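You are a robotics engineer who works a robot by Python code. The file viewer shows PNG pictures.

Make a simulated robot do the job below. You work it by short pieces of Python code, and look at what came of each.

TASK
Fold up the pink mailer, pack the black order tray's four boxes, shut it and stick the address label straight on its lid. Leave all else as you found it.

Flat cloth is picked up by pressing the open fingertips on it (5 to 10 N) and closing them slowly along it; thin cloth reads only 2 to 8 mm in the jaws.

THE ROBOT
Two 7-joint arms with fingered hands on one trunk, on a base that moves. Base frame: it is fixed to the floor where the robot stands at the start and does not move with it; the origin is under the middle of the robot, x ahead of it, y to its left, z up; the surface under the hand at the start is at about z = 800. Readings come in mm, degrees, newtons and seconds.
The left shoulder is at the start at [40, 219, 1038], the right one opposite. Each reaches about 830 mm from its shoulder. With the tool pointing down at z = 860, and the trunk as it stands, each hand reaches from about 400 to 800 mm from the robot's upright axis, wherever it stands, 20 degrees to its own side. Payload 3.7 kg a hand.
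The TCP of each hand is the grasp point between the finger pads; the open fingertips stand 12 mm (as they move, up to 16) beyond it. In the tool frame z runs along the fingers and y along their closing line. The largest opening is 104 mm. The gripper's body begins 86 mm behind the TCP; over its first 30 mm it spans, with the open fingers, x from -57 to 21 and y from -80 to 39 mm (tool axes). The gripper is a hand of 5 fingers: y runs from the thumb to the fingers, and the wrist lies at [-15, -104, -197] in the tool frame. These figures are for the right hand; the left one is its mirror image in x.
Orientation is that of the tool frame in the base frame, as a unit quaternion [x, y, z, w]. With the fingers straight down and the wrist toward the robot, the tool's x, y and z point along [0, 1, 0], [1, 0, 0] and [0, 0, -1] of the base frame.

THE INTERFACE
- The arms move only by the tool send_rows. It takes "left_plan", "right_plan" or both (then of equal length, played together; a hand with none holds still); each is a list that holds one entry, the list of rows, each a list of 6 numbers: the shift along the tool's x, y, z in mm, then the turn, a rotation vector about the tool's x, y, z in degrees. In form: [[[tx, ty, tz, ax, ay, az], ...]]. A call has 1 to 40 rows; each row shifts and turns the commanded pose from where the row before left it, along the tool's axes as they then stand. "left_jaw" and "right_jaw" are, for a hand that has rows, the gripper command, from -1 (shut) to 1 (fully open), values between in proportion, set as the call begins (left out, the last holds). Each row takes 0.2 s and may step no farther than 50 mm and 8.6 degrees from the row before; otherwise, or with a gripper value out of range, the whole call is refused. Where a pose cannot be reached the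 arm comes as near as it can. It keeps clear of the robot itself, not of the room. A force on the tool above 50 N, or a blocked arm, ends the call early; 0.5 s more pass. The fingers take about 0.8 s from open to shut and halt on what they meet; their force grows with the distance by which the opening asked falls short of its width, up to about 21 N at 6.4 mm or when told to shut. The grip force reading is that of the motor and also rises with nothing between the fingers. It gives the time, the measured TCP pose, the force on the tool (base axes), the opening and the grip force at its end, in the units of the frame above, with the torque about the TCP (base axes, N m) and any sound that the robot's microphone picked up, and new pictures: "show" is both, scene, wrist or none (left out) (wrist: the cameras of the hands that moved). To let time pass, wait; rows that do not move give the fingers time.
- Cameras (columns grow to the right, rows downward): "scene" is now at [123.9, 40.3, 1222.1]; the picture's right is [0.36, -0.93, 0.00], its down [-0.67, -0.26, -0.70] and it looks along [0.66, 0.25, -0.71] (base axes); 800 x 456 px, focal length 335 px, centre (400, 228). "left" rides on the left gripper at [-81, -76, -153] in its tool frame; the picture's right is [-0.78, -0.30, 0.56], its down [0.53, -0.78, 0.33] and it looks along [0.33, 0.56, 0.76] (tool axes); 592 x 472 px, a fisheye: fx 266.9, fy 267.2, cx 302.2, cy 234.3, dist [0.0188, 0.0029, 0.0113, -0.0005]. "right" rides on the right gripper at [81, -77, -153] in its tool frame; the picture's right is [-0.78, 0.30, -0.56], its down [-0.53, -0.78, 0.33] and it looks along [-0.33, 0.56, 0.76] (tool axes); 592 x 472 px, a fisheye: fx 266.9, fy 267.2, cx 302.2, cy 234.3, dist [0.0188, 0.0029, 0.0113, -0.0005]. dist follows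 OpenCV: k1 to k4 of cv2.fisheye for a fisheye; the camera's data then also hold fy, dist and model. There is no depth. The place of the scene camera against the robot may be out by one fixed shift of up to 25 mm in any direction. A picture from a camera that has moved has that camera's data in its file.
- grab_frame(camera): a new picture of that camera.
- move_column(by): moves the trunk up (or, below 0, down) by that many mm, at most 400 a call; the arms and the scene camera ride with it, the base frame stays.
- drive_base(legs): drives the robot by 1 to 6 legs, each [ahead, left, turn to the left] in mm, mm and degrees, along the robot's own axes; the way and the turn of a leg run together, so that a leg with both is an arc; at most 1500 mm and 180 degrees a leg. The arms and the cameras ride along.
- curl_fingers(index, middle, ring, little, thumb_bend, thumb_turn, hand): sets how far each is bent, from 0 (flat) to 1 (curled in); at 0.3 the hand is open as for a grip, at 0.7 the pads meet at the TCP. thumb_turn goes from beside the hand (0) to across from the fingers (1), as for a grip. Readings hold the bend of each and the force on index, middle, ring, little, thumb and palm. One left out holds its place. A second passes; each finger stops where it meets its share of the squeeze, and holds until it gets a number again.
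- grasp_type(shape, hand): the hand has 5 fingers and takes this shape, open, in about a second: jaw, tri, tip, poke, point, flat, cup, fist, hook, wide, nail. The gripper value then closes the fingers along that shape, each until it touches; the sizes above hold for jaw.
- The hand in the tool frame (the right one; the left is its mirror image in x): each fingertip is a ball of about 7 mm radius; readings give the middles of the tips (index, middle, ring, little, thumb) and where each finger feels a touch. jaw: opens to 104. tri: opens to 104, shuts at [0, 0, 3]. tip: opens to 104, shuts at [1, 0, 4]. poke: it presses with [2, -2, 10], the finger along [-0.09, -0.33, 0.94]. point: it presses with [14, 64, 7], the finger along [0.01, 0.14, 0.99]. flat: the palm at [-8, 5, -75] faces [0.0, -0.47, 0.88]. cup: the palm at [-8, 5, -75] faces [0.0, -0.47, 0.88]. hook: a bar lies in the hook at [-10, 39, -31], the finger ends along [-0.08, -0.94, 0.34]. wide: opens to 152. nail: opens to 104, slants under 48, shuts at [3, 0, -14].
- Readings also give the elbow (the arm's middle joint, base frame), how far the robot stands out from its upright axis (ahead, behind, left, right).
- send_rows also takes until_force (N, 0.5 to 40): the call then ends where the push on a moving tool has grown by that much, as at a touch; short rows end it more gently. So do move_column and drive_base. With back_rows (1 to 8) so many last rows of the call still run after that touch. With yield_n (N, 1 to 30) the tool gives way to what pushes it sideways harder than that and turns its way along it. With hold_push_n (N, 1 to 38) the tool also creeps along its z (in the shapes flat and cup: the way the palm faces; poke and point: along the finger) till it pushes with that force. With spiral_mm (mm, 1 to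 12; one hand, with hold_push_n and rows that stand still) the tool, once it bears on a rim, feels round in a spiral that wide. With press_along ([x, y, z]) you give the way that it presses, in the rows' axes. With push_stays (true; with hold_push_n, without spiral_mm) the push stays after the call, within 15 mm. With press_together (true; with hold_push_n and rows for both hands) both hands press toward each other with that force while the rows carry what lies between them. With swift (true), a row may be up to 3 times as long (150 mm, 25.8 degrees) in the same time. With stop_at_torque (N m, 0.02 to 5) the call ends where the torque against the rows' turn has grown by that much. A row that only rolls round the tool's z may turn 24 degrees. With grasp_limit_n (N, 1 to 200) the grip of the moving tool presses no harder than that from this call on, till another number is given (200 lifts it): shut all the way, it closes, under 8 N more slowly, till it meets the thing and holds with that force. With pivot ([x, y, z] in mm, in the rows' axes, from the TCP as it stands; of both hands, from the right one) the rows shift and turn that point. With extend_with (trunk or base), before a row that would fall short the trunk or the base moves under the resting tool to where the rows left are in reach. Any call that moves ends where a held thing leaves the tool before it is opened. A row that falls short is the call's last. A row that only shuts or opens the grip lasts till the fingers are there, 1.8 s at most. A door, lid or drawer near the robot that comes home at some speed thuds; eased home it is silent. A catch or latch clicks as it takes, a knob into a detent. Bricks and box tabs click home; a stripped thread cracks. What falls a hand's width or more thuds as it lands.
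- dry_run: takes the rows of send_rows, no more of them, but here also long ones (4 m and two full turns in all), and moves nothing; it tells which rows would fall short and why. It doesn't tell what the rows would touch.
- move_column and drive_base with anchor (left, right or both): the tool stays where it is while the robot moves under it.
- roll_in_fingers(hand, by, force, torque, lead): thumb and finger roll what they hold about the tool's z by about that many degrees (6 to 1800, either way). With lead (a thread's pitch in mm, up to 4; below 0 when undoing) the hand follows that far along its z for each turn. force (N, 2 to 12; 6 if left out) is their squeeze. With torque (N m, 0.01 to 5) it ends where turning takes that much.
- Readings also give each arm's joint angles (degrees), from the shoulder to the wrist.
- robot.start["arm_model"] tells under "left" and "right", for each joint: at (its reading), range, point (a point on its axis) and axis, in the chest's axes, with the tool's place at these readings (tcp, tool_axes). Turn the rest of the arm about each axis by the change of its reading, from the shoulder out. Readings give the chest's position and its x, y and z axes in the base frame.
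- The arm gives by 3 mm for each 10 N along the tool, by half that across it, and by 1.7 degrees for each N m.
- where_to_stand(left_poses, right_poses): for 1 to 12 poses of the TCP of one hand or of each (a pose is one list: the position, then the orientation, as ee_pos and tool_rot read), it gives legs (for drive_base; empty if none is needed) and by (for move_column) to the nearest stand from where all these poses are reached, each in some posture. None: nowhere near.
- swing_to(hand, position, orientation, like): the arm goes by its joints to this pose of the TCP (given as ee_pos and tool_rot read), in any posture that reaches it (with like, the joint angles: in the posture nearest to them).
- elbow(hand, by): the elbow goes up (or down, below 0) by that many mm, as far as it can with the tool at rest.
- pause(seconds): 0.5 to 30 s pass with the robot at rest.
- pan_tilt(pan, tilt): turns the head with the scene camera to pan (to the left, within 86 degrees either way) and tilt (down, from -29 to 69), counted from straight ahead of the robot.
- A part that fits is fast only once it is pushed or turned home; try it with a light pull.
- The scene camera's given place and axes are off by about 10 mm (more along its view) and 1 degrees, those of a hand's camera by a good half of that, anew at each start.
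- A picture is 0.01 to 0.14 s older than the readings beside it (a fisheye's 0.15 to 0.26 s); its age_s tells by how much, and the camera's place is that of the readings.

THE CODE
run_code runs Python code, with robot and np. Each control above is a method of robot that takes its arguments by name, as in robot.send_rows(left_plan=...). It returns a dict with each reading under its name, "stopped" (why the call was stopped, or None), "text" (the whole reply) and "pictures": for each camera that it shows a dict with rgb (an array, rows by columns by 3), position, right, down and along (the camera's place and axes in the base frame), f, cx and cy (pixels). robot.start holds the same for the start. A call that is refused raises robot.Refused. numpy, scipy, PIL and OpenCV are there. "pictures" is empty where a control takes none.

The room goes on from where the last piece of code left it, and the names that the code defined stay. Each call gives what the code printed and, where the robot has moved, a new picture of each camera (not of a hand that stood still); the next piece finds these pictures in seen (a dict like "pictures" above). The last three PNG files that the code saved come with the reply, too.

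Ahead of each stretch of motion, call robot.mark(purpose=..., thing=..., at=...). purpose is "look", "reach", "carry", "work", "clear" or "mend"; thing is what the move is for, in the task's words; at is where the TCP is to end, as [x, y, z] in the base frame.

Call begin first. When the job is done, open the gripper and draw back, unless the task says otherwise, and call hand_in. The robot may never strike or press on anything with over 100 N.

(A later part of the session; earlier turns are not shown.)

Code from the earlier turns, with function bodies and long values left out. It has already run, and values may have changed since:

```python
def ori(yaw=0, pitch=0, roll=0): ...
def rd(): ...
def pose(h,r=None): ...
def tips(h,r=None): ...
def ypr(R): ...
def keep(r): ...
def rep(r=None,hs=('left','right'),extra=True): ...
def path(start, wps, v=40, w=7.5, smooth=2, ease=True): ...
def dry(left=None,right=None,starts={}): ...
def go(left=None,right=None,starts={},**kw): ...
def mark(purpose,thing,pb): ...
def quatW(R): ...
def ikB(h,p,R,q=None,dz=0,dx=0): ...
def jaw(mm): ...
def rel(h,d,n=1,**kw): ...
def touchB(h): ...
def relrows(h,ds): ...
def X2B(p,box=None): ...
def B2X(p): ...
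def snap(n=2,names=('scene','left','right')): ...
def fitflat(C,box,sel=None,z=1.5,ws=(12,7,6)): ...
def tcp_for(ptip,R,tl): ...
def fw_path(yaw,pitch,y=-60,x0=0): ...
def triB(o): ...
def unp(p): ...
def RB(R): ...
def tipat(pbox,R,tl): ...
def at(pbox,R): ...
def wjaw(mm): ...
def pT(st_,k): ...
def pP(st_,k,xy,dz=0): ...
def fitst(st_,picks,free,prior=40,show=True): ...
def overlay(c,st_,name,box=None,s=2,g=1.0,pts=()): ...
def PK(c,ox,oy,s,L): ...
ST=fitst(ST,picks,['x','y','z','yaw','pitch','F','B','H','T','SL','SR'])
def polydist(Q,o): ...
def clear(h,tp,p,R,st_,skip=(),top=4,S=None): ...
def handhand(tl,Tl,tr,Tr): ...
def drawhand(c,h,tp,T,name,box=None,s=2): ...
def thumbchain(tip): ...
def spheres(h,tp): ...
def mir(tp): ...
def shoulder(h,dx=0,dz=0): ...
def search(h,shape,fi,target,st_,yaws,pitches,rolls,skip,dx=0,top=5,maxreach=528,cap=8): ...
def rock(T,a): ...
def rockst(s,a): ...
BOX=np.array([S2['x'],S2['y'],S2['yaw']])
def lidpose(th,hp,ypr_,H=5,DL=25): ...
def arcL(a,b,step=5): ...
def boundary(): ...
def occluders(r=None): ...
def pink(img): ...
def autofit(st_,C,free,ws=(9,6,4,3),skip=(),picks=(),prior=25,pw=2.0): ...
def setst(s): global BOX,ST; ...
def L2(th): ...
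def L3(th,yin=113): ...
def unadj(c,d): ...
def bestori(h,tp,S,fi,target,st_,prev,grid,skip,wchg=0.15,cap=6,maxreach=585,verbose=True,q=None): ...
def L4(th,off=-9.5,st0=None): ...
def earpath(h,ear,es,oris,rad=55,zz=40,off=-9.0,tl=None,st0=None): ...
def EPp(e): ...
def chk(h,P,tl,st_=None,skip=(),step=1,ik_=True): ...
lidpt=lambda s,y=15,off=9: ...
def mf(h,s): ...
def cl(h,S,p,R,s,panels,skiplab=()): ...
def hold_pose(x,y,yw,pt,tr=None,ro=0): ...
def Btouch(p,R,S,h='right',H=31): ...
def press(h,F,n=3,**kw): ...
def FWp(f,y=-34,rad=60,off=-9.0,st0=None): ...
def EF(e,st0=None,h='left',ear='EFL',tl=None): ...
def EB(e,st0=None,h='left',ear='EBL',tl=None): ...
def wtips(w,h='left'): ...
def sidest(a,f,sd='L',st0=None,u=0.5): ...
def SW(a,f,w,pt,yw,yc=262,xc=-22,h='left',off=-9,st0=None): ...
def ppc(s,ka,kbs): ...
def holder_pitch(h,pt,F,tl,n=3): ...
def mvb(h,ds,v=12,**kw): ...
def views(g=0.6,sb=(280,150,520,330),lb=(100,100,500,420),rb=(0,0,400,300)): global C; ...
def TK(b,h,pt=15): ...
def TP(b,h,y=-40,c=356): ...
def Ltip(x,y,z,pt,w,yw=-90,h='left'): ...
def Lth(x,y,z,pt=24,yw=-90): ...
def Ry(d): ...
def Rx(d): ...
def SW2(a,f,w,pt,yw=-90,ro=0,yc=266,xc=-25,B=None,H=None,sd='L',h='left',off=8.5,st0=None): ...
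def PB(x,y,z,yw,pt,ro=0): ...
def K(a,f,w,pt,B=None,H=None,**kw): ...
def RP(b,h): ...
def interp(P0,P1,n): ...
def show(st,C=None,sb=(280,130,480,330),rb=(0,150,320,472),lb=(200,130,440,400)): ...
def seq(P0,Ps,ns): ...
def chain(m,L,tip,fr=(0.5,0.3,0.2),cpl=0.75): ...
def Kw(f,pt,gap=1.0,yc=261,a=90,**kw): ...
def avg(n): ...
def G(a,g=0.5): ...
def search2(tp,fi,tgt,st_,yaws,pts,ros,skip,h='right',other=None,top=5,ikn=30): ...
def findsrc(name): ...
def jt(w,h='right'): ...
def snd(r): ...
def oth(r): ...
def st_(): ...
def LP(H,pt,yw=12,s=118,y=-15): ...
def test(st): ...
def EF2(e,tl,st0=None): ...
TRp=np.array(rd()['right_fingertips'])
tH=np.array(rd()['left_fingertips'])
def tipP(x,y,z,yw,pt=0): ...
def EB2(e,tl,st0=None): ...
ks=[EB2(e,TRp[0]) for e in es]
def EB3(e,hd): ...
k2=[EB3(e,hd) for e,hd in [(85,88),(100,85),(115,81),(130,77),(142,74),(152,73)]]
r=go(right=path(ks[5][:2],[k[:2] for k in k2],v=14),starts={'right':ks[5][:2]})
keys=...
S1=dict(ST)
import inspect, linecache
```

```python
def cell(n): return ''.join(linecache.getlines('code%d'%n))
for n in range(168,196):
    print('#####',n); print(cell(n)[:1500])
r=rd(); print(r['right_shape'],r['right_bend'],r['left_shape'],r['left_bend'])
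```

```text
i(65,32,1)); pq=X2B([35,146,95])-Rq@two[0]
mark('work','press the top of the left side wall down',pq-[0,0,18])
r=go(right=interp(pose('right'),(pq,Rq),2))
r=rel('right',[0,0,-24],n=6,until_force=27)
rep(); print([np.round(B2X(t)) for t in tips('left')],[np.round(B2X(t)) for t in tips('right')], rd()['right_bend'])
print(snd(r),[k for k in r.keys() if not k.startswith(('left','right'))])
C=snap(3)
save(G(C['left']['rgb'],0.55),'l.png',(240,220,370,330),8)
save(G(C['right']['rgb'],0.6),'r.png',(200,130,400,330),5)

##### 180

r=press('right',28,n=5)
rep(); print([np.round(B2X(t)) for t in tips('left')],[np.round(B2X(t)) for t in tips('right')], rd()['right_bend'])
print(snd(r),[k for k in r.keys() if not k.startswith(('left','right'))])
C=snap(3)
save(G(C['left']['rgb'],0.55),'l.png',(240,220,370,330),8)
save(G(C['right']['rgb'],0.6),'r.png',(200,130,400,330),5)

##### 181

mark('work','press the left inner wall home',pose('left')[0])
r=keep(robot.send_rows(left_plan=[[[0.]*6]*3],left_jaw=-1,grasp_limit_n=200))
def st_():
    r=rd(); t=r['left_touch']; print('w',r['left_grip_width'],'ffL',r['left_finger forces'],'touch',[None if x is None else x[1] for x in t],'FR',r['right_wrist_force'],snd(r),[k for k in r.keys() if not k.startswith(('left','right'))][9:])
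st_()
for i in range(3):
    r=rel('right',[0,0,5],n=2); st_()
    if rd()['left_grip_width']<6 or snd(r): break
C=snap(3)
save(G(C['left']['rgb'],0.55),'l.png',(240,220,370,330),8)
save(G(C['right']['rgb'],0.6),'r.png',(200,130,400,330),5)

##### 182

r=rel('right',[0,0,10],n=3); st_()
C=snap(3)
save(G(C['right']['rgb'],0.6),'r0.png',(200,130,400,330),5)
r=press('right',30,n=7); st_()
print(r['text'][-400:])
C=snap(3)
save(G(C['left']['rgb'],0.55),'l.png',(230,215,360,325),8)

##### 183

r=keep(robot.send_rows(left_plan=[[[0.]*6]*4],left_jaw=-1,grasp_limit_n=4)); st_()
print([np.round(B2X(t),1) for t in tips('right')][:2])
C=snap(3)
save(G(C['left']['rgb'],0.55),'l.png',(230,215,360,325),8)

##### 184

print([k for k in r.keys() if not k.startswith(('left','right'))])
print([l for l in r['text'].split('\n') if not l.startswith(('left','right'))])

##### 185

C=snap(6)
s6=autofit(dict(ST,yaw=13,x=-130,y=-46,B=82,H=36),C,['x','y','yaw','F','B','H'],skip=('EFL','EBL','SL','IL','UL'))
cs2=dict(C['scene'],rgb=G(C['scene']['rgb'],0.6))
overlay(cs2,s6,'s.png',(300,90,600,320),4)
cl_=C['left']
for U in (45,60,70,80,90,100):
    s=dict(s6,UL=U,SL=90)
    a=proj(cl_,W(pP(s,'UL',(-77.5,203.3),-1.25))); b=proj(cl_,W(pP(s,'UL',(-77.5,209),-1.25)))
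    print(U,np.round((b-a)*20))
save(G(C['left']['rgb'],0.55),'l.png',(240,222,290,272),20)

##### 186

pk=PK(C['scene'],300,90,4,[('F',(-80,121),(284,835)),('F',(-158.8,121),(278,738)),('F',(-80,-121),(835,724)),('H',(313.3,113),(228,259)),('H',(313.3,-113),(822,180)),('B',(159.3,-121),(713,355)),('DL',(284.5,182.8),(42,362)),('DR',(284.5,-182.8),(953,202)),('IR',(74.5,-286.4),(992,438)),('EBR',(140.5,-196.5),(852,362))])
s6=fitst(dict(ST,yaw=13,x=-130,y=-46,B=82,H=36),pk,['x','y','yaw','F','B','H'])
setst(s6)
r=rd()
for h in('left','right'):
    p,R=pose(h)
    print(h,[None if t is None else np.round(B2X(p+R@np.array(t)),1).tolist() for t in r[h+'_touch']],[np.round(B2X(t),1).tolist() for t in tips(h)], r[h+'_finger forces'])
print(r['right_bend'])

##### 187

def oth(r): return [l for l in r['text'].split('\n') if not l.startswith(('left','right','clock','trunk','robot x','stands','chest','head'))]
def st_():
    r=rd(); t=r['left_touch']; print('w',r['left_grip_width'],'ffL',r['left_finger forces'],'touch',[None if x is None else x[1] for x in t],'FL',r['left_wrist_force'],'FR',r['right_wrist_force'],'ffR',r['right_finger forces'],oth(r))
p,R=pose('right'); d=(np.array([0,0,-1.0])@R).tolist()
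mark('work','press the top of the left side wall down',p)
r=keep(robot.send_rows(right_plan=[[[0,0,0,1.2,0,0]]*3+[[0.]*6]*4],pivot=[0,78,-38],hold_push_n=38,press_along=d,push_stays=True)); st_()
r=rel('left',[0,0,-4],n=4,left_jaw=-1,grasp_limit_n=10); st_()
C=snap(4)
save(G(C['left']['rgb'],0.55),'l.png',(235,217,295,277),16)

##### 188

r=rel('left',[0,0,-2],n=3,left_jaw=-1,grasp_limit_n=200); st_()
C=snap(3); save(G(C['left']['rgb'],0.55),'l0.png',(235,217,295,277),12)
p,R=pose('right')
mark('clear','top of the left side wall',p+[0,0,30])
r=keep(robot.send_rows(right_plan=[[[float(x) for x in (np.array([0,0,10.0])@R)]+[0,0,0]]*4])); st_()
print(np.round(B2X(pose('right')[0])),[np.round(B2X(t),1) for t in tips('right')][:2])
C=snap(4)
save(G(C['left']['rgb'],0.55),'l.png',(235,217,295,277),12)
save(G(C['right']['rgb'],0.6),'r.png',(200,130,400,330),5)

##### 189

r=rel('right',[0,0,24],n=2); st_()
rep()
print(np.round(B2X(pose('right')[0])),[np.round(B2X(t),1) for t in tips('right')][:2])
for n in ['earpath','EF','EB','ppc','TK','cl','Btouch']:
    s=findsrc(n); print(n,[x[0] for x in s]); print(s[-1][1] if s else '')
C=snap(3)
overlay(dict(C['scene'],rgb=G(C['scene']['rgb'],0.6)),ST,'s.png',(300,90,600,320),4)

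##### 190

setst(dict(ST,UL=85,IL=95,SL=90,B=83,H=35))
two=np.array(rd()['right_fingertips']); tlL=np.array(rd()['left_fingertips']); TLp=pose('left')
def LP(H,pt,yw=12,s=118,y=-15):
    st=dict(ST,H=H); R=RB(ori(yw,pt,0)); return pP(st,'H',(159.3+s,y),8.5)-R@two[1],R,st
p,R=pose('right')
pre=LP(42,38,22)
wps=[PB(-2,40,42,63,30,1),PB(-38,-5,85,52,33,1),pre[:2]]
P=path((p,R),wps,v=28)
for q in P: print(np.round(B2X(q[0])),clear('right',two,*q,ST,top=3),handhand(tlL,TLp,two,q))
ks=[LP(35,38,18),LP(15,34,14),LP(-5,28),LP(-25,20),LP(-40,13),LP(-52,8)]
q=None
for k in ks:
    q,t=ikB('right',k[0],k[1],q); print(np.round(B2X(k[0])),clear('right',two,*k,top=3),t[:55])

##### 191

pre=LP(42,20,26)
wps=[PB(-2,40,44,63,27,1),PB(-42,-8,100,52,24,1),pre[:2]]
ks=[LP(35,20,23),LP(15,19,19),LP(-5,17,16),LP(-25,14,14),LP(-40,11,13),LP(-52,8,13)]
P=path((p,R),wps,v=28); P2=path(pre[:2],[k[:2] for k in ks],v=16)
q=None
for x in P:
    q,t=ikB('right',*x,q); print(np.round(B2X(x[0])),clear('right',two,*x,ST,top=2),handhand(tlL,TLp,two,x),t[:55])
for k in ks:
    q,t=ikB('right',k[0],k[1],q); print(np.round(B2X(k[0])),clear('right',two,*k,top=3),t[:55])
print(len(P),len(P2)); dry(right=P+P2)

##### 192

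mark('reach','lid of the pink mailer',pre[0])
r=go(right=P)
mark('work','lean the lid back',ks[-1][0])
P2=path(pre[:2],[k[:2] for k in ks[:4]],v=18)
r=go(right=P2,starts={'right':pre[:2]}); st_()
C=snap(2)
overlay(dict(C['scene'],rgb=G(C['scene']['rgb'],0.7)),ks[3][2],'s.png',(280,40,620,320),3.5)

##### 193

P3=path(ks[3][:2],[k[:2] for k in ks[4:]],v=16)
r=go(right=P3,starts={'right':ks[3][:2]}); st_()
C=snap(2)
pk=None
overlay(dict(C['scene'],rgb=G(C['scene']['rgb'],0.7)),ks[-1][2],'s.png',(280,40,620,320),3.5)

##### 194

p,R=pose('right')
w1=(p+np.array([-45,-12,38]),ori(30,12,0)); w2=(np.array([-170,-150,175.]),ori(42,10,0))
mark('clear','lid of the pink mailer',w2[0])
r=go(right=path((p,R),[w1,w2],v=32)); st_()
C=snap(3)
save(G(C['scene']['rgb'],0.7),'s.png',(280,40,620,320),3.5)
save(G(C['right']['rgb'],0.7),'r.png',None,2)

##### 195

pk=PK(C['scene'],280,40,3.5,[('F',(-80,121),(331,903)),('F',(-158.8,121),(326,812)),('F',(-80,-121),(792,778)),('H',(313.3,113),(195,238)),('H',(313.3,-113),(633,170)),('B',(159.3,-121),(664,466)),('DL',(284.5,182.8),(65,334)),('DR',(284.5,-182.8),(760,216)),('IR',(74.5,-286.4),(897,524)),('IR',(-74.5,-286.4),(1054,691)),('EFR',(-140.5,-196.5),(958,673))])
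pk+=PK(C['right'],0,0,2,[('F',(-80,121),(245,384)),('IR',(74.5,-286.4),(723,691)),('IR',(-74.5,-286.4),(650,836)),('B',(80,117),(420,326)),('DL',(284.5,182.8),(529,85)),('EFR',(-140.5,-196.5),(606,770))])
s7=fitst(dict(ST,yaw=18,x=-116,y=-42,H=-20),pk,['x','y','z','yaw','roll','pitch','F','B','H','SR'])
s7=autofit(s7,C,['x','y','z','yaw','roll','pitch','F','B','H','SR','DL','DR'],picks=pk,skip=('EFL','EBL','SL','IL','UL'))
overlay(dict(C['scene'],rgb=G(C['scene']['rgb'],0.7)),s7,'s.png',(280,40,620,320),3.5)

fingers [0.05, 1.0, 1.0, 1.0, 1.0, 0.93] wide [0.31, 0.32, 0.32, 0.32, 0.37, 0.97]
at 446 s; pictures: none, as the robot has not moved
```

```python
S1=dict(ST,EBR=78)
def KR(a,f,w,pt,yw=90,yc=262,xc=-28,st0=None,gap=0.0):
    s=sidest(a,f,'R',st0 or S1); R=RB(ori(yw,pt,0)); t=wtips(w,'right'); S=spheres('right',t)
    p0=pP(s,'IR',(xc,-yc),0); n=pP(s,'IR',(xc,-yc),-1)-p0; p=p0+n*9-R@t[1]
    for it in range(6):
        c=[x for x in clear('right',t,p,R,s,[('IR',['t1','t2','t3'])],30,S) if x[1]=='IR'][0]
        p=p+n*(gap-c[0])
    return p,R,s,t,c[2]
kk=[(0,0,152,60,78,262),(20,8,152,56,82,262),(45,12,152,50,86,262),(68,11,140,46,89,262),(90,15,120,42,90,262),(90,42,95,38,90,262),(90,68,72,32,90,262),(90,85,62,26,90,262),(90,96,60,21,90,263),(90,110,60,15,90,267),(90,122,60,8,90,272)]
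KS=[KR(*k) for k in kk]; q=None
for k,(p,R,s,t,c) in zip(kk,KS):
    q,tx=ikB('right',p,R,q)
    print(k[:4],B2X(p).round(0),c,'mid',B2X(p+R@t[1]).round(0),'th',B2X(p+R@t[4]).round(0),clear('right',t,p,R,s,[('IR',[c,'i3','m3','r3'])],3),handhand(tH,pose('left'),t,(p,R))[0],tx[:17])
```

```text
(0, 0, 152, 60) [ -45. -290.  -97.] m2 mid [ -28. -262.  -18.] th [ -56. -343. -162.] [(2.9, 'IR', 'r2'), (40.2, 'table', 'l3'), (45.7, 'UR', 'i3')] 234.7 e   0 a  0 mar  2
(20, 8, 152, 56) [ -44. -291.  -31.] m2 mid [ -28. -257.   45.] th [ -52. -349.  -93.] [(5.3, 'IR', 'l3'), (44.8, 'UR', 'i3'), (50.5, 'SR', 'i3')] 225.6 e   0 a  0 mar  3
(45, 12, 152, 50) [ -42. -264.   30.] i3 mid [ -28. -220.  102.] th [ -47. -328.  -25.] [(4.2, 'IR', 'm2'), (45.7, 'UR', 'i3'), (51.5, 'SR', 'i3')] 196.6 e   0 a  0 mar  3
(68, 11, 140, 46) [ -40. -221.   70.] i3 mid [ -28. -174.  132.] th [ -41. -282.   21.] [(7.3, 'IR', 'm2'), (45.8, 'UR', 'm3'), (51.6, 'SR', 'm3')] 163.0 e   0 a  0 mar  3
(90, 15, 120, 42) [ -39. -166.   94.] m3 mid [ -28. -117.  141.] th [ -39. -219.   52.] [(11.9, 'IR', 'm2'), (45.9, 'UR', 'm3'), (51.7, 'SR', 'm3')] 121.7 e   0 a  0 mar  3
(90, 42, 95, 38) [ -39. -138.  102.] m3 mid [-28. -92. 132.] th [ -39. -180.   66.] [(15.4, 'IR', 'm2'), (46.1, 'UR', 'm3'), (47.4, 'SR', 't3')] 96.6 e   0 a  0 mar  2
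(90, 68, 72, 32) [ -39. -114.   96.] m3 mid [-28. -74. 114.] th [ -39. -149.   70.] [(16.4, 'SR', 't3'), (16.8, 'IR', 'm2'), (17.7, 'EFR', 't3')] 73.5 e   0 a  0 mar  2
(90, 85, 62, 26) [ -39. -105.   87.] m3 mid [-28. -68.  99.] th [ -39. -137.   67.] [(4.9, 'SR', 't3'), (6.2, 'EFR', 't3'), (12.2, 'UR', 't3')] 59.6 e   0 a  0 mar  3
(90, 96, 60, 21) [ -39. -102.   80.] m3 mid [-28. -65.  89.] th [ -39. -135.   63.] [(2.6, 'SR', 't3'), (4.0, 'EFR', 't3'), (12.2, 'UR', 't3')] 51.3 e   0 a  0 mar  3
(90, 110, 60, 15) [-39. -99.  69.] m3 mid [-28. -61.  73.] th [ -39. -134.   55.] [(1.6, 'SR', 't3'), (3.0, 'EFR', 't3'), (14.3, 'UR', 't3')] 41.7 e   0 a  0 mar  3
(90, 122, 60, 8) [-39. -98.  58.] m3 mid [-28. -61.  58.] th [ -39. -135.   50.] [(2.4, 'SR', 't3'), (3.8, 'EFR', 't3'), (10.6, 'UR', 't2')] 35.4 e   0 a  0 mar  3
at 446 s; pictures: none, as the robot has not moved
```

```python
cur=k2[-1][:2]
wps=[PB(22,-215,6,76,0),PB(8,-295,14,80,6),PB(-22,-375,2,80,24),PB(-42,-385,-55,78,46),PB(-47,-352,-112,78,60)]
Pout=path(cur,wps,v=36); q=None
for x in Pout:
    q,tx=ikB('right',*x,q); print(B2X(x[0]).round(0),clear('right',TRp,*x,S1,[('EBR',['i3','i2'])],3),tx[:60])
tw=wtips(152,'right')
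pre=PB(-46,-292,-110,78,60)
for x in interp(wps[-1],pre,4): print(clear('right',tw,*x,S1,[],2))
dry(right=Pout)
```

```text
[  27. -187.    4.] [(-9.5, 'EBR', 'i1'), (15.5, 'DR', 'palm'), (17.9, 'SR', 't2')] e   0 a  0 mar  39 q[ 65.  53. -80. 105.  78. -47.  -9.] elb
[  21. -222.    7.] [(13.9, 'EBR', 'i1'), (21.3, 'IR', 't2'), (21.3, 'UR', 't2')] e   0 a  0 mar  36 q[ 56.  58. -69. 108.  82. -51. -18.] elb
[  15. -256.   10.] [(25.2, 'IR', 't2'), (30.7, 'SR', 'i3'), (31.2, 'EFR', 'i3')] e   0 a  0 mar  35 q[ 48.  64. -60. 109.  88. -50. -28.] elb
[   8. -291.   13.] [(28.3, 'IR', 't2'), (38.3, 'SR', 'i3'), (38.8, 'UR', 'i3')] e   0 a  0 mar  35 q[ 38.  70. -51. 109.  97. -49. -39.] elb
[  -3. -324.   10.] [(36.2, 'IR', 't2'), (49.1, 'table', 'r1'), (50.8, 'UR', 'i3')] e   0 a  0 mar  35 q[ 16.  74. -32. 109. 110. -46. -56.] elb
[ -15. -356.    5.] [(51.3, 'IR', 'i3'), (61.9, 'table', 'r1'), (79.3, 'UR', 'i3')] e   0 a  0 mar  38 q[-11.  58.   6. 106. 108. -61. -66.] elb
[ -25. -376.   -6.] [(51.9, 'IR', 'i3'), (67.6, 'table', 'l1'), (100.4, 'UR', 'i3')] e   0 a  0 mar  40 q[-14.  44.  19. 101. 106. -75. -73.] elb
[ -31. -380.  -25.] [(47.3, 'IR', 'i3'), (68.6, 'table', 'l1'), (106.8, 'UR', 'i3')] e   0 a  0 mar  36 q[-14.  37.  23.  96. 109. -79. -82.] elb
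[ -38. -383.  -44.] [(46.5, 'IR', 'i3'), (75.7, 'table', 'l1'), (115.0, 'UR', 'i3')] e   0 a  0 mar  31 q[-14.  32.  25.  89. 113. -84. -90.] elb
[ -43. -378.  -67.] [(41.3, 'IR', 'i3'), (81.8, 'table', 'l1'), (116.0, 'UR', 'i3')] e   0 a  0 mar  27 q[-11.  27.  25.  80. 116. -88. -98.] elb
[ -46. -361.  -97.] [(31.8, 'IR', 'i3'), (85.1, 'table', 'l1'), (109.1, 'UR', 'i3')] e   0 a  0 mar  22 q[  -7.   23.   23.   68.  118.  -93. -10
[ -47. -352. -112.] [(32.9, 'IR', 'i3'), (87.3, 'table', 'palm'), (107.6, 'UR', 'i3')] e   0 a  0 mar  19 q[  -4.   22.   22.   61.  119.  -96. -11
[(31.3, 'IR', 'i3'), (54.7, 'table', 'l3')]
[(23.9, 'IR', 'm2'), (50.3, 'table', 'l3')]
[(15.2, 'IR', 'm2'), (45.8, 'table', 'l3')]
[(12.7, 'IR', 'm2'), (41.4, 'table', 'l3')]
dry: every row is in reach
right fingertips at the last pose, as now bent (base frame): [[145.0, 69.0, 788.0], [124.0, -11.0, 710.0], [132.0, -24.0, 710.0], [139.0, -34.0, 714.0], [131.0, 34.0, 736.0]]
at 446 s; pictures: scene, right
```

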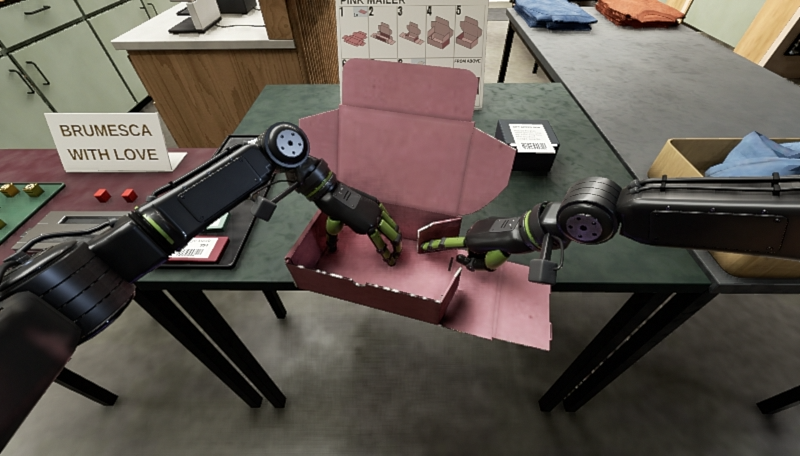

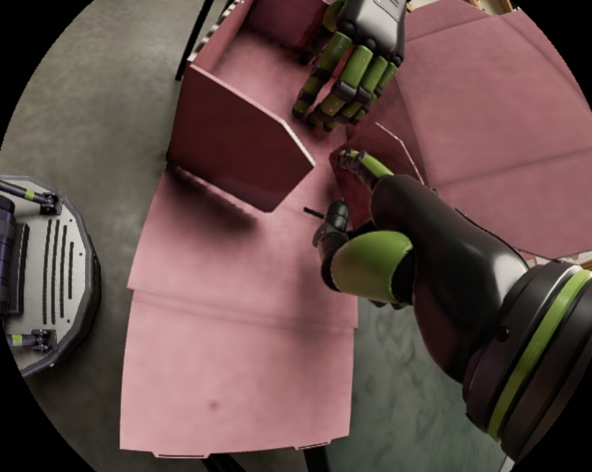

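```python
wps=[PB(22,-215,6,76,0),PB(8,-290,12,80,6),PB(-22,-355,0,80,24),PB(-42,-362,-58,78,46),PB(-47,-346,-112,78,60)]
Pout=path(cur,wps,v=36)
print(min(clear('right',TRp,*x,S1,[('EBR',['i3','i2','i1'])],1)[0] for x in Pout))
mark('reach','right side wall of the pink mailer',wps[-1][0])
r=go(right=Pout,starts={'right':cur}); print(oth(r))
r=keep(robot.grasp_type(shape='wide',hand='right'))
rep()
C=snap(2)
overlay(C['scene'],S1,'s.png',(250,100,600,400),3)
overlay(C['left'],S1,'l.png',(150,30,400,260),4)
overlay(C['right'],S1,'r.png',None,1.6)
```

```text
(8.3, 'EBR', 't3')
[]
t 452.0 stopped: None {'left_touch': [None, [7.5, 58.6, 11.2], None, None, [-2.4, -63.8, 8.2]]}
 L p[-146.6   78.1   12.2] ypr[-104.4    1.7    1. ] F[-0.3  4.8 24.3] w95.1 ff[0.0, 15.8, 0.0, 0.1, 9.1, 0.0] q[63, 25, -62, 69, 97, -80, -70]
    idx [-166.2   24.4   10.8] mid [-150.    20.     9.9] thumb [-132.   134.6    8.7]
 R p[-309.2 -275.4 -110.8] ypr[61.8 59.7 -0.3] F[0. 0. 0.] w127.5 ff[0.0, 0.0, 0.1, 0.0, 0.1, 0.0] q[-6, 26, 14, 62, 127, -91, -115]
    idx [-301.3 -246.1  -32.8] mid [-286.5 -253.9  -36. ] thumb [-335.4 -317.3 -174.5]
at 452 s; pictures: scene, right, s.png, l.png, r.png
```

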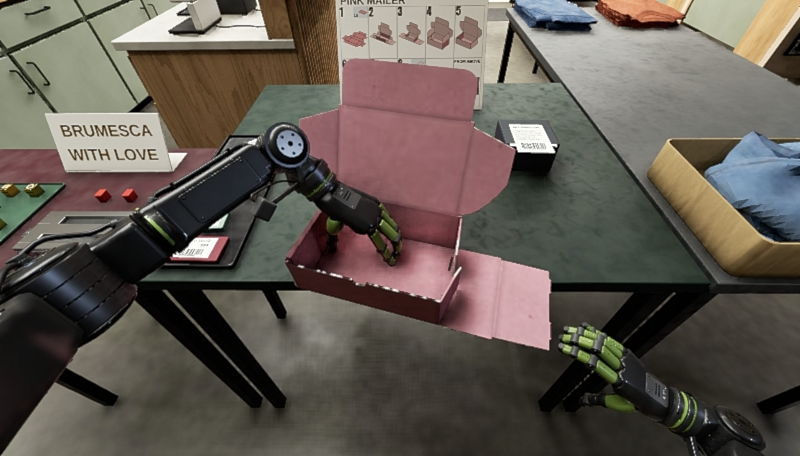

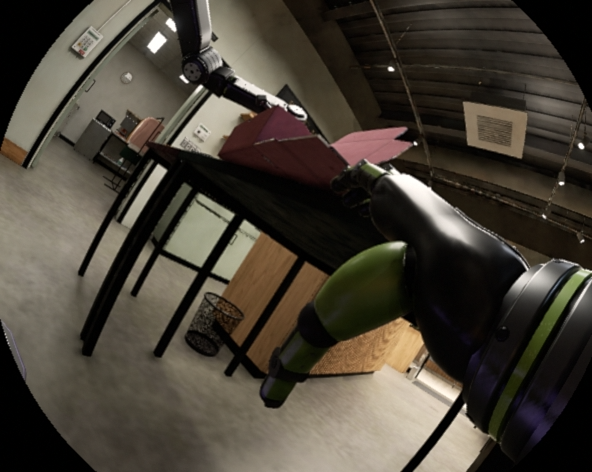

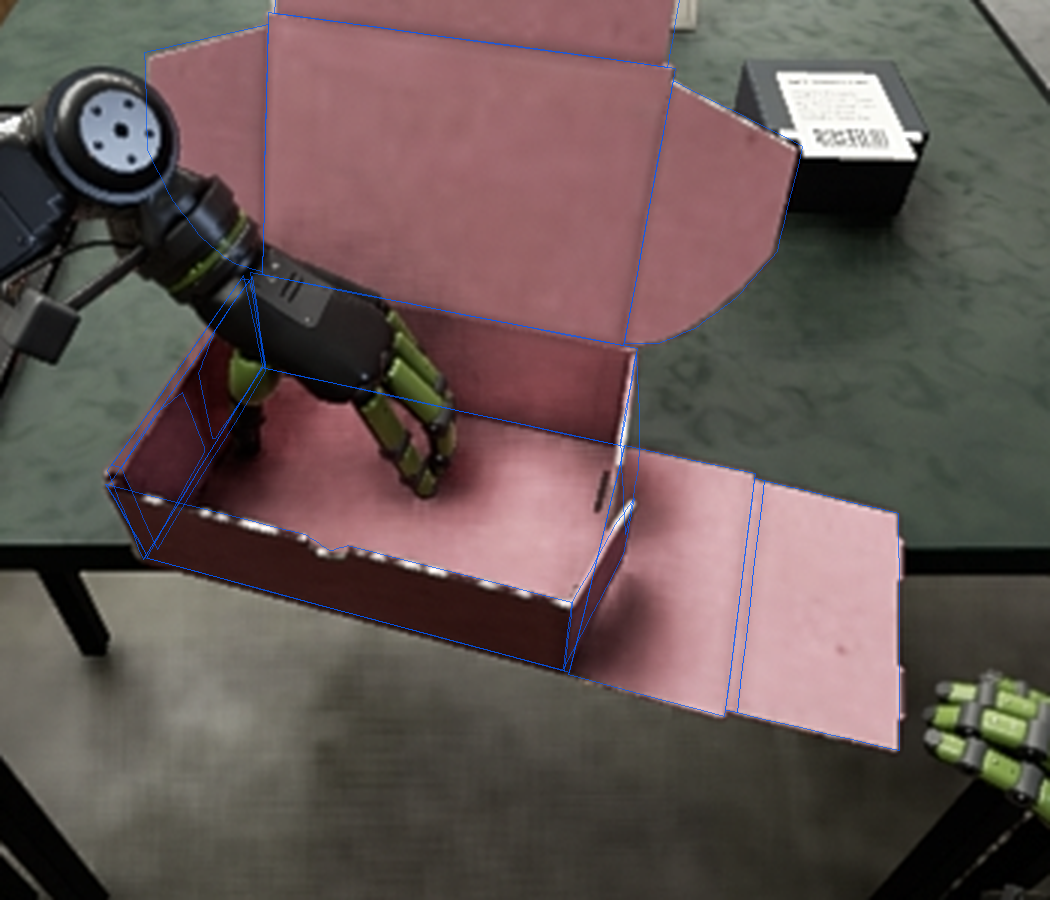

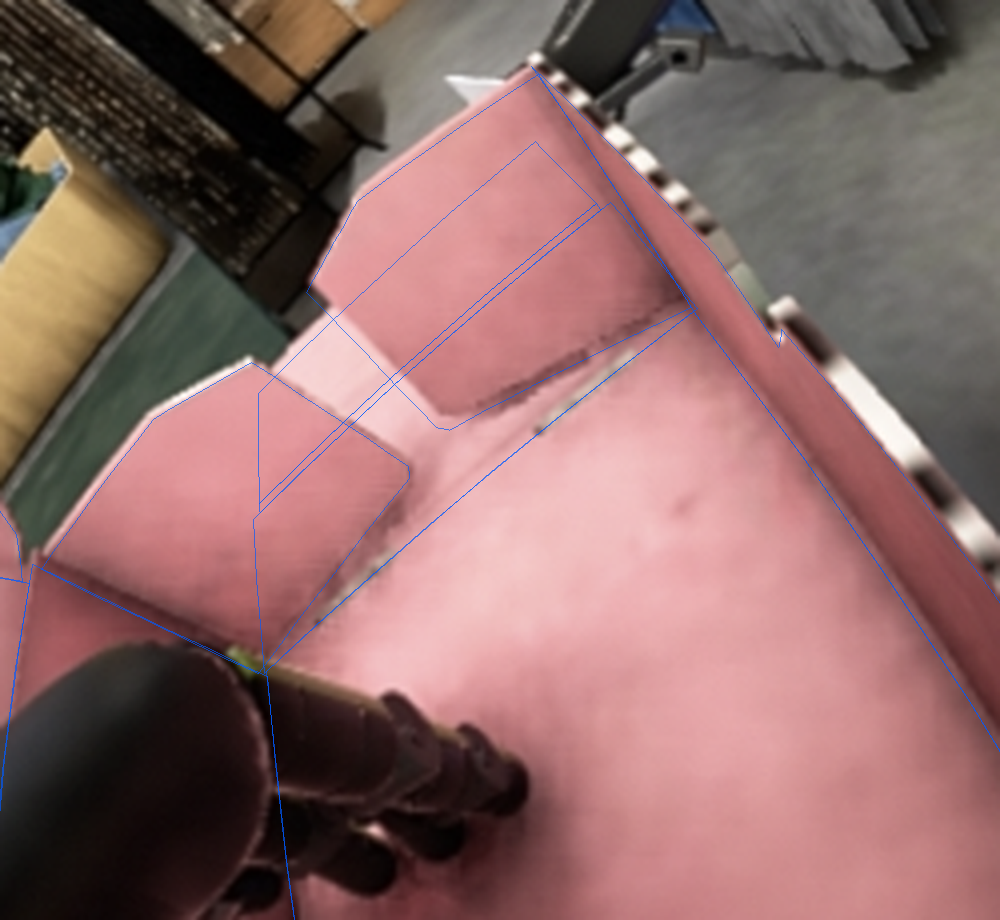

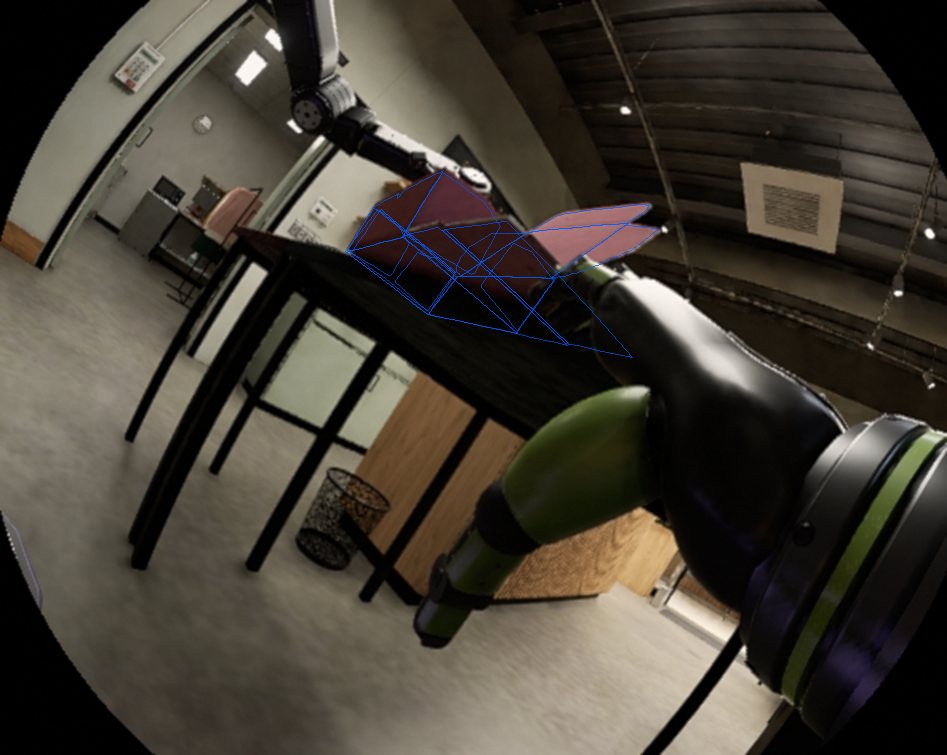

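```python
setst(S1)
mark('work','raise the right side wall',KS[4][0])
P=path(pose('right'),[PB(-46,-296,-106,78,60),KS[0][:2],KS[1][:2],KS[2][:2]],v=26)
r=go(right=P,right_jaw=1); print(oth(r),r['right_grip_width'],r['right_wrist_force'],r['right_finger forces'])
if r['stopped'] is None:
    k3=KR(68,11,128,46,89); k4=KR(88,15,128,42,90)
    r=go(right=path(KS[2][:2],[k3[:2],k4[:2]],v=20),starts={'right':KS[2][:2]},right_jaw=wjaw(128)); print(oth(r))
rep()
C=snap(2)
overlay(C['scene'],k4[2],'s.png',(250,100,600,400),3)
overlay(C['left'],k4[2],'l.png',(130,0,420,260),3.5)
overlay(C['right'],k4[2],'r.png',None,1.6)
```

```text
[] 151.5 [-0.2, -0.6, -1.5] [1.1, 0.1, 0.0, 0.1, 0.0, 0.0]
[]
t 457.0 stopped: None {'left_touch': [None, [6.8, 60.1, 12.1], None, None, [-3.6, -63.0, 8.4]], 'right_touch': [None, [-7.1, 75.2, 3.8], None, None, None]}
 L p[-146.3   78.1   12.3] ypr[-104.4    1.7    1. ] F[-1.1  4.4 25.5] w95.2 ff[0.1, 15.9, 0.0, 0.0, 9.5, 0.1] q[63, 25, -62, 69, 97, -80, -70]
    idx [-166.    24.5   10.9] mid [-149.7   20.    10. ] thumb [-131.7  134.7    8.8]
 R p[-251.4 -115.4   90.8] ypr[73.7 42.4  0.2] F[ 0.  -1.   0.6] w128.2 ff[0.1, 0.7, 0.0, 0.0, 0.0, 0.0] q[9, 37, -6, 112, 105, -62, -57]
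    idx [-242.9  -67.2  140.8] mid [-226.2  -69.2  141.8] thumb [-267.2 -169.3   47.6]
at 457 s; pictures: scene, right, s.png, l.png, r.png
```

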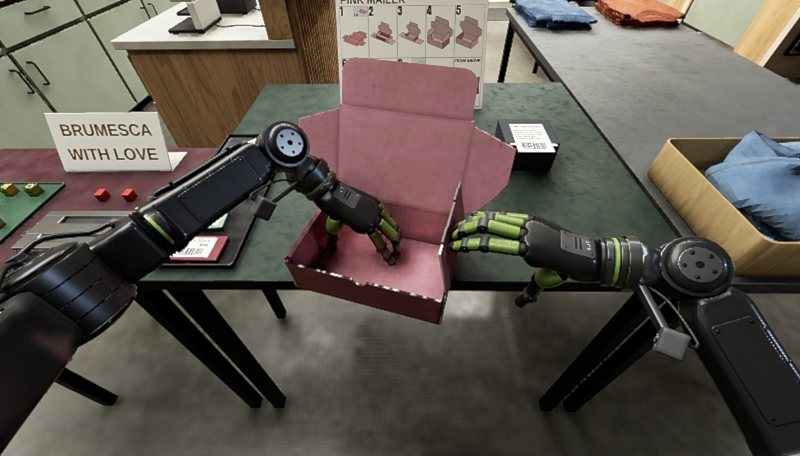

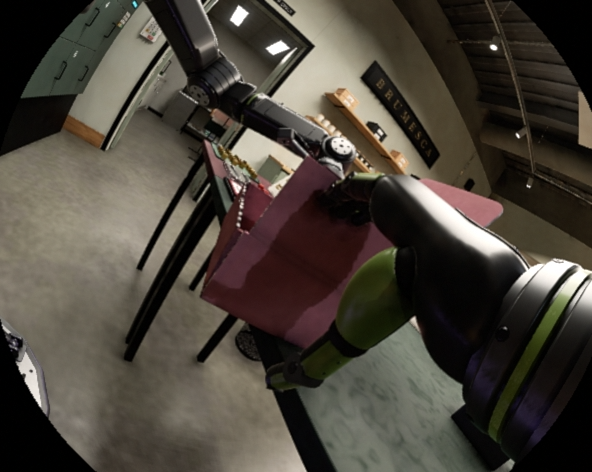

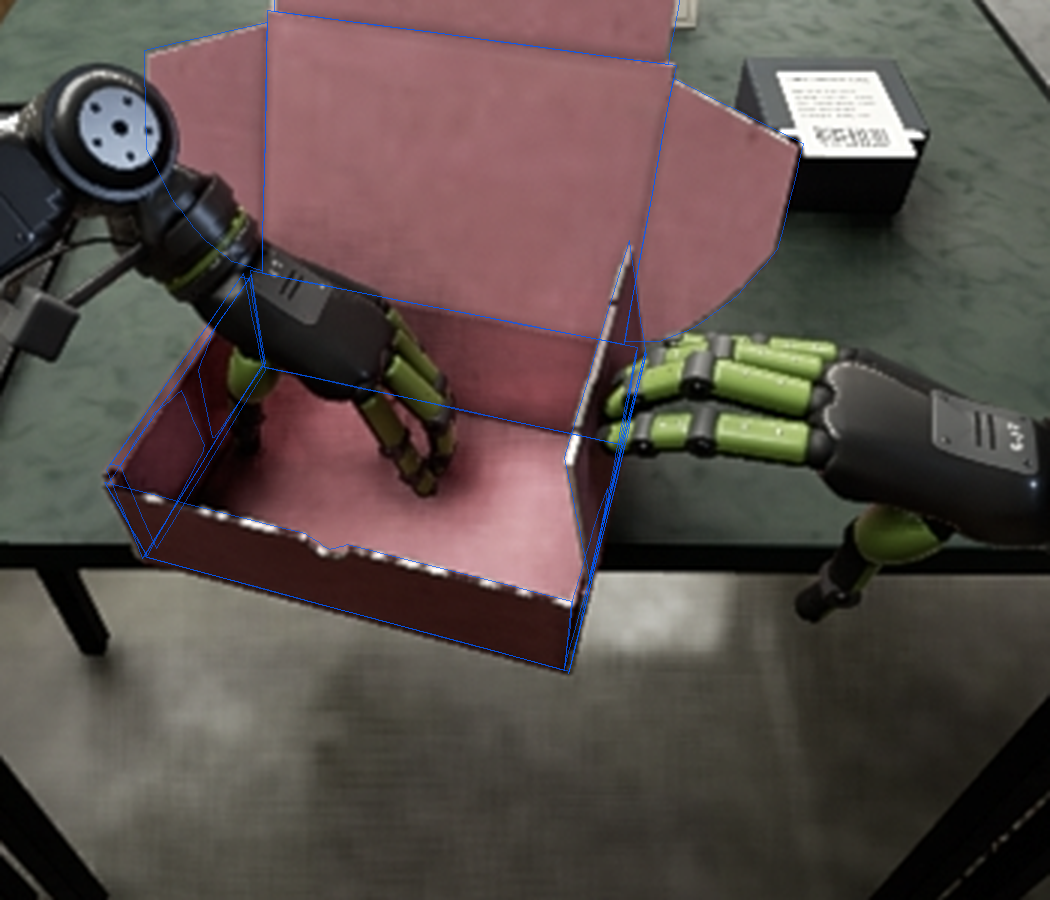

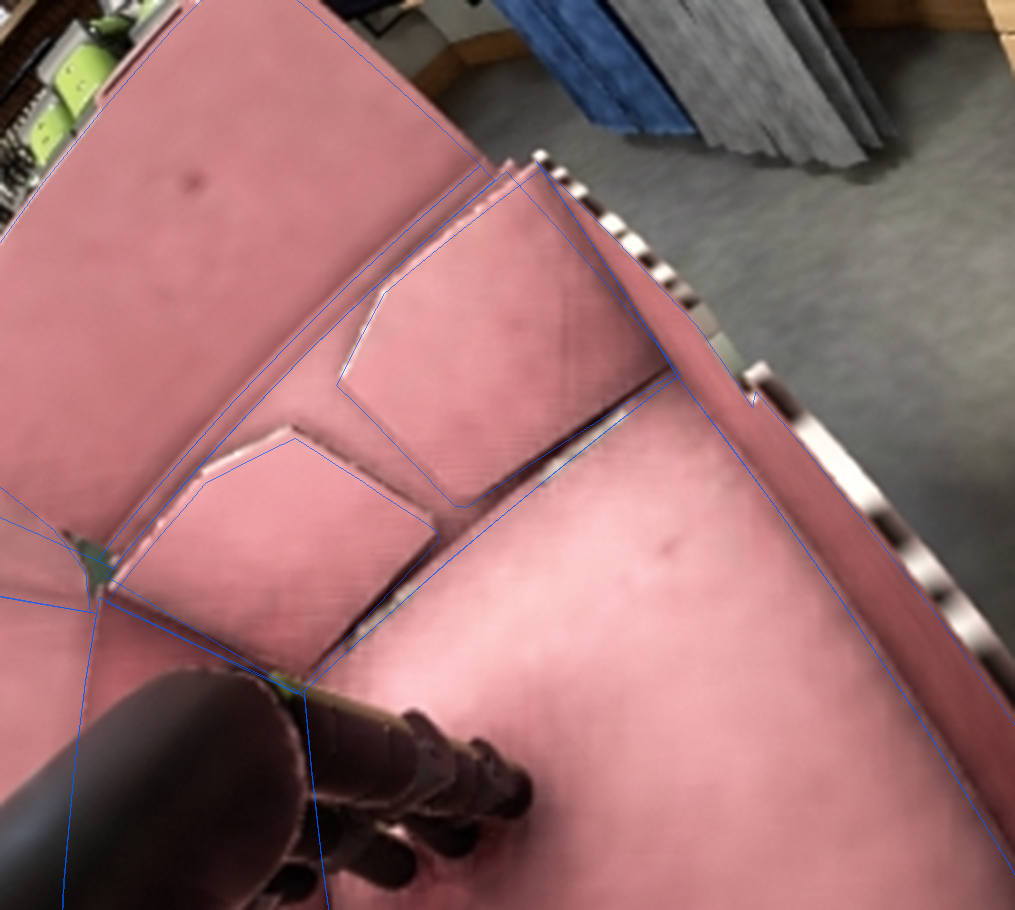

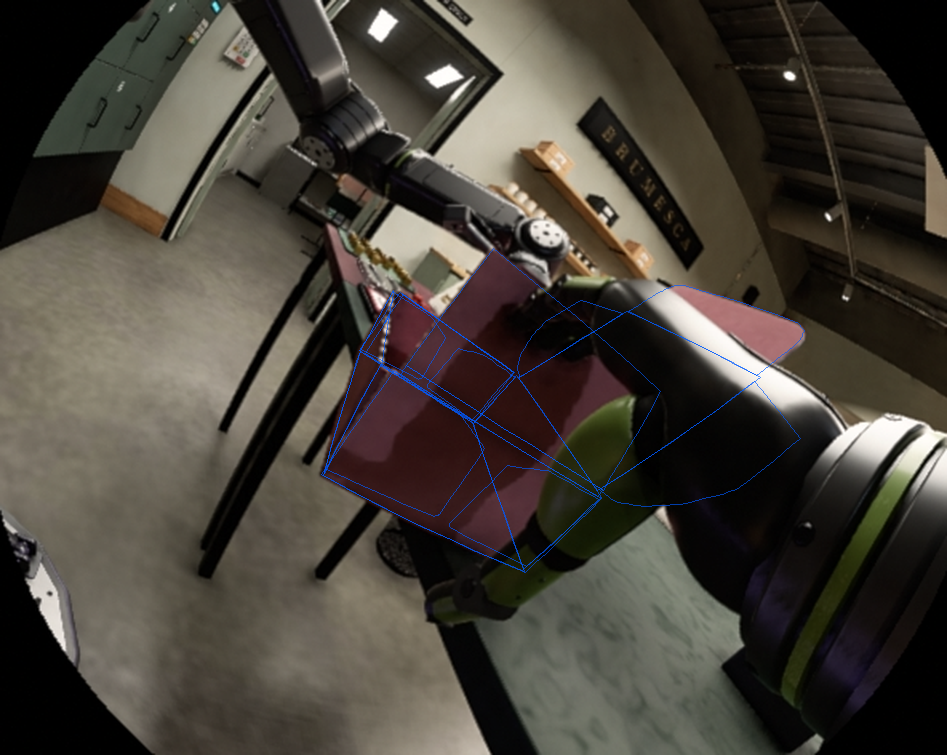

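```python
mark('work','roll the right inner wall over',KS[8][0])
prev=k4
for k,wv,n in [(KR(90,42,95,38),95,2),(KR(90,68,72,32),72,2),(KR(90,88,61,25),61,2)]:
    r=go(right=interp(prev[:2],k[:2],n),starts={'right':prev[:2]},right_jaw=wjaw(wv)); prev=k
    print(r['stopped'],oth(r),r['right_grip_width'],r['right_wrist_force'],r['right_finger forces'],[B2X(t).round(0) for t in tips('right')[[1,4]]])
    if r['stopped'] or abs(r['right_grip_width']-wv)>9: break
C=snap(2)
overlay(C['scene'],prev[2],'s.png',(300,150,560,350),4)
overlay(C['left'],prev[2],'l.png',(130,20,420,260),3.5)
overlay(dict(C['right'],rgb=G(C['right']['rgb'],0.6)),prev[2],'r.png',(100,80,420,400),3)
```

```text
None [] 92.8 [-0.3, -2.5, 1.4] [0.0, 2.2, 0.0, 0.1, 0.0, 0.1] [array([-26., -98., 132.]), array([ -38., -186.,   65.])]
None [] 72.3 [0.5, -1.6, 1.1] [0.0, 2.2, 0.1, 0.1, 0.0, 0.0] [array([-26., -81., 116.]), array([ -38., -156.,   71.])]
None [] 53.1 [-1.0, -0.8, 2.1] [0.0, 2.0, 0.1, 0.0, 0.0, 0.0] [array([-26., -75.,  98.]), array([ -38., -135.,   68.])]
at 460 s; pictures: scene, right, s.png, l.png, r.png
```

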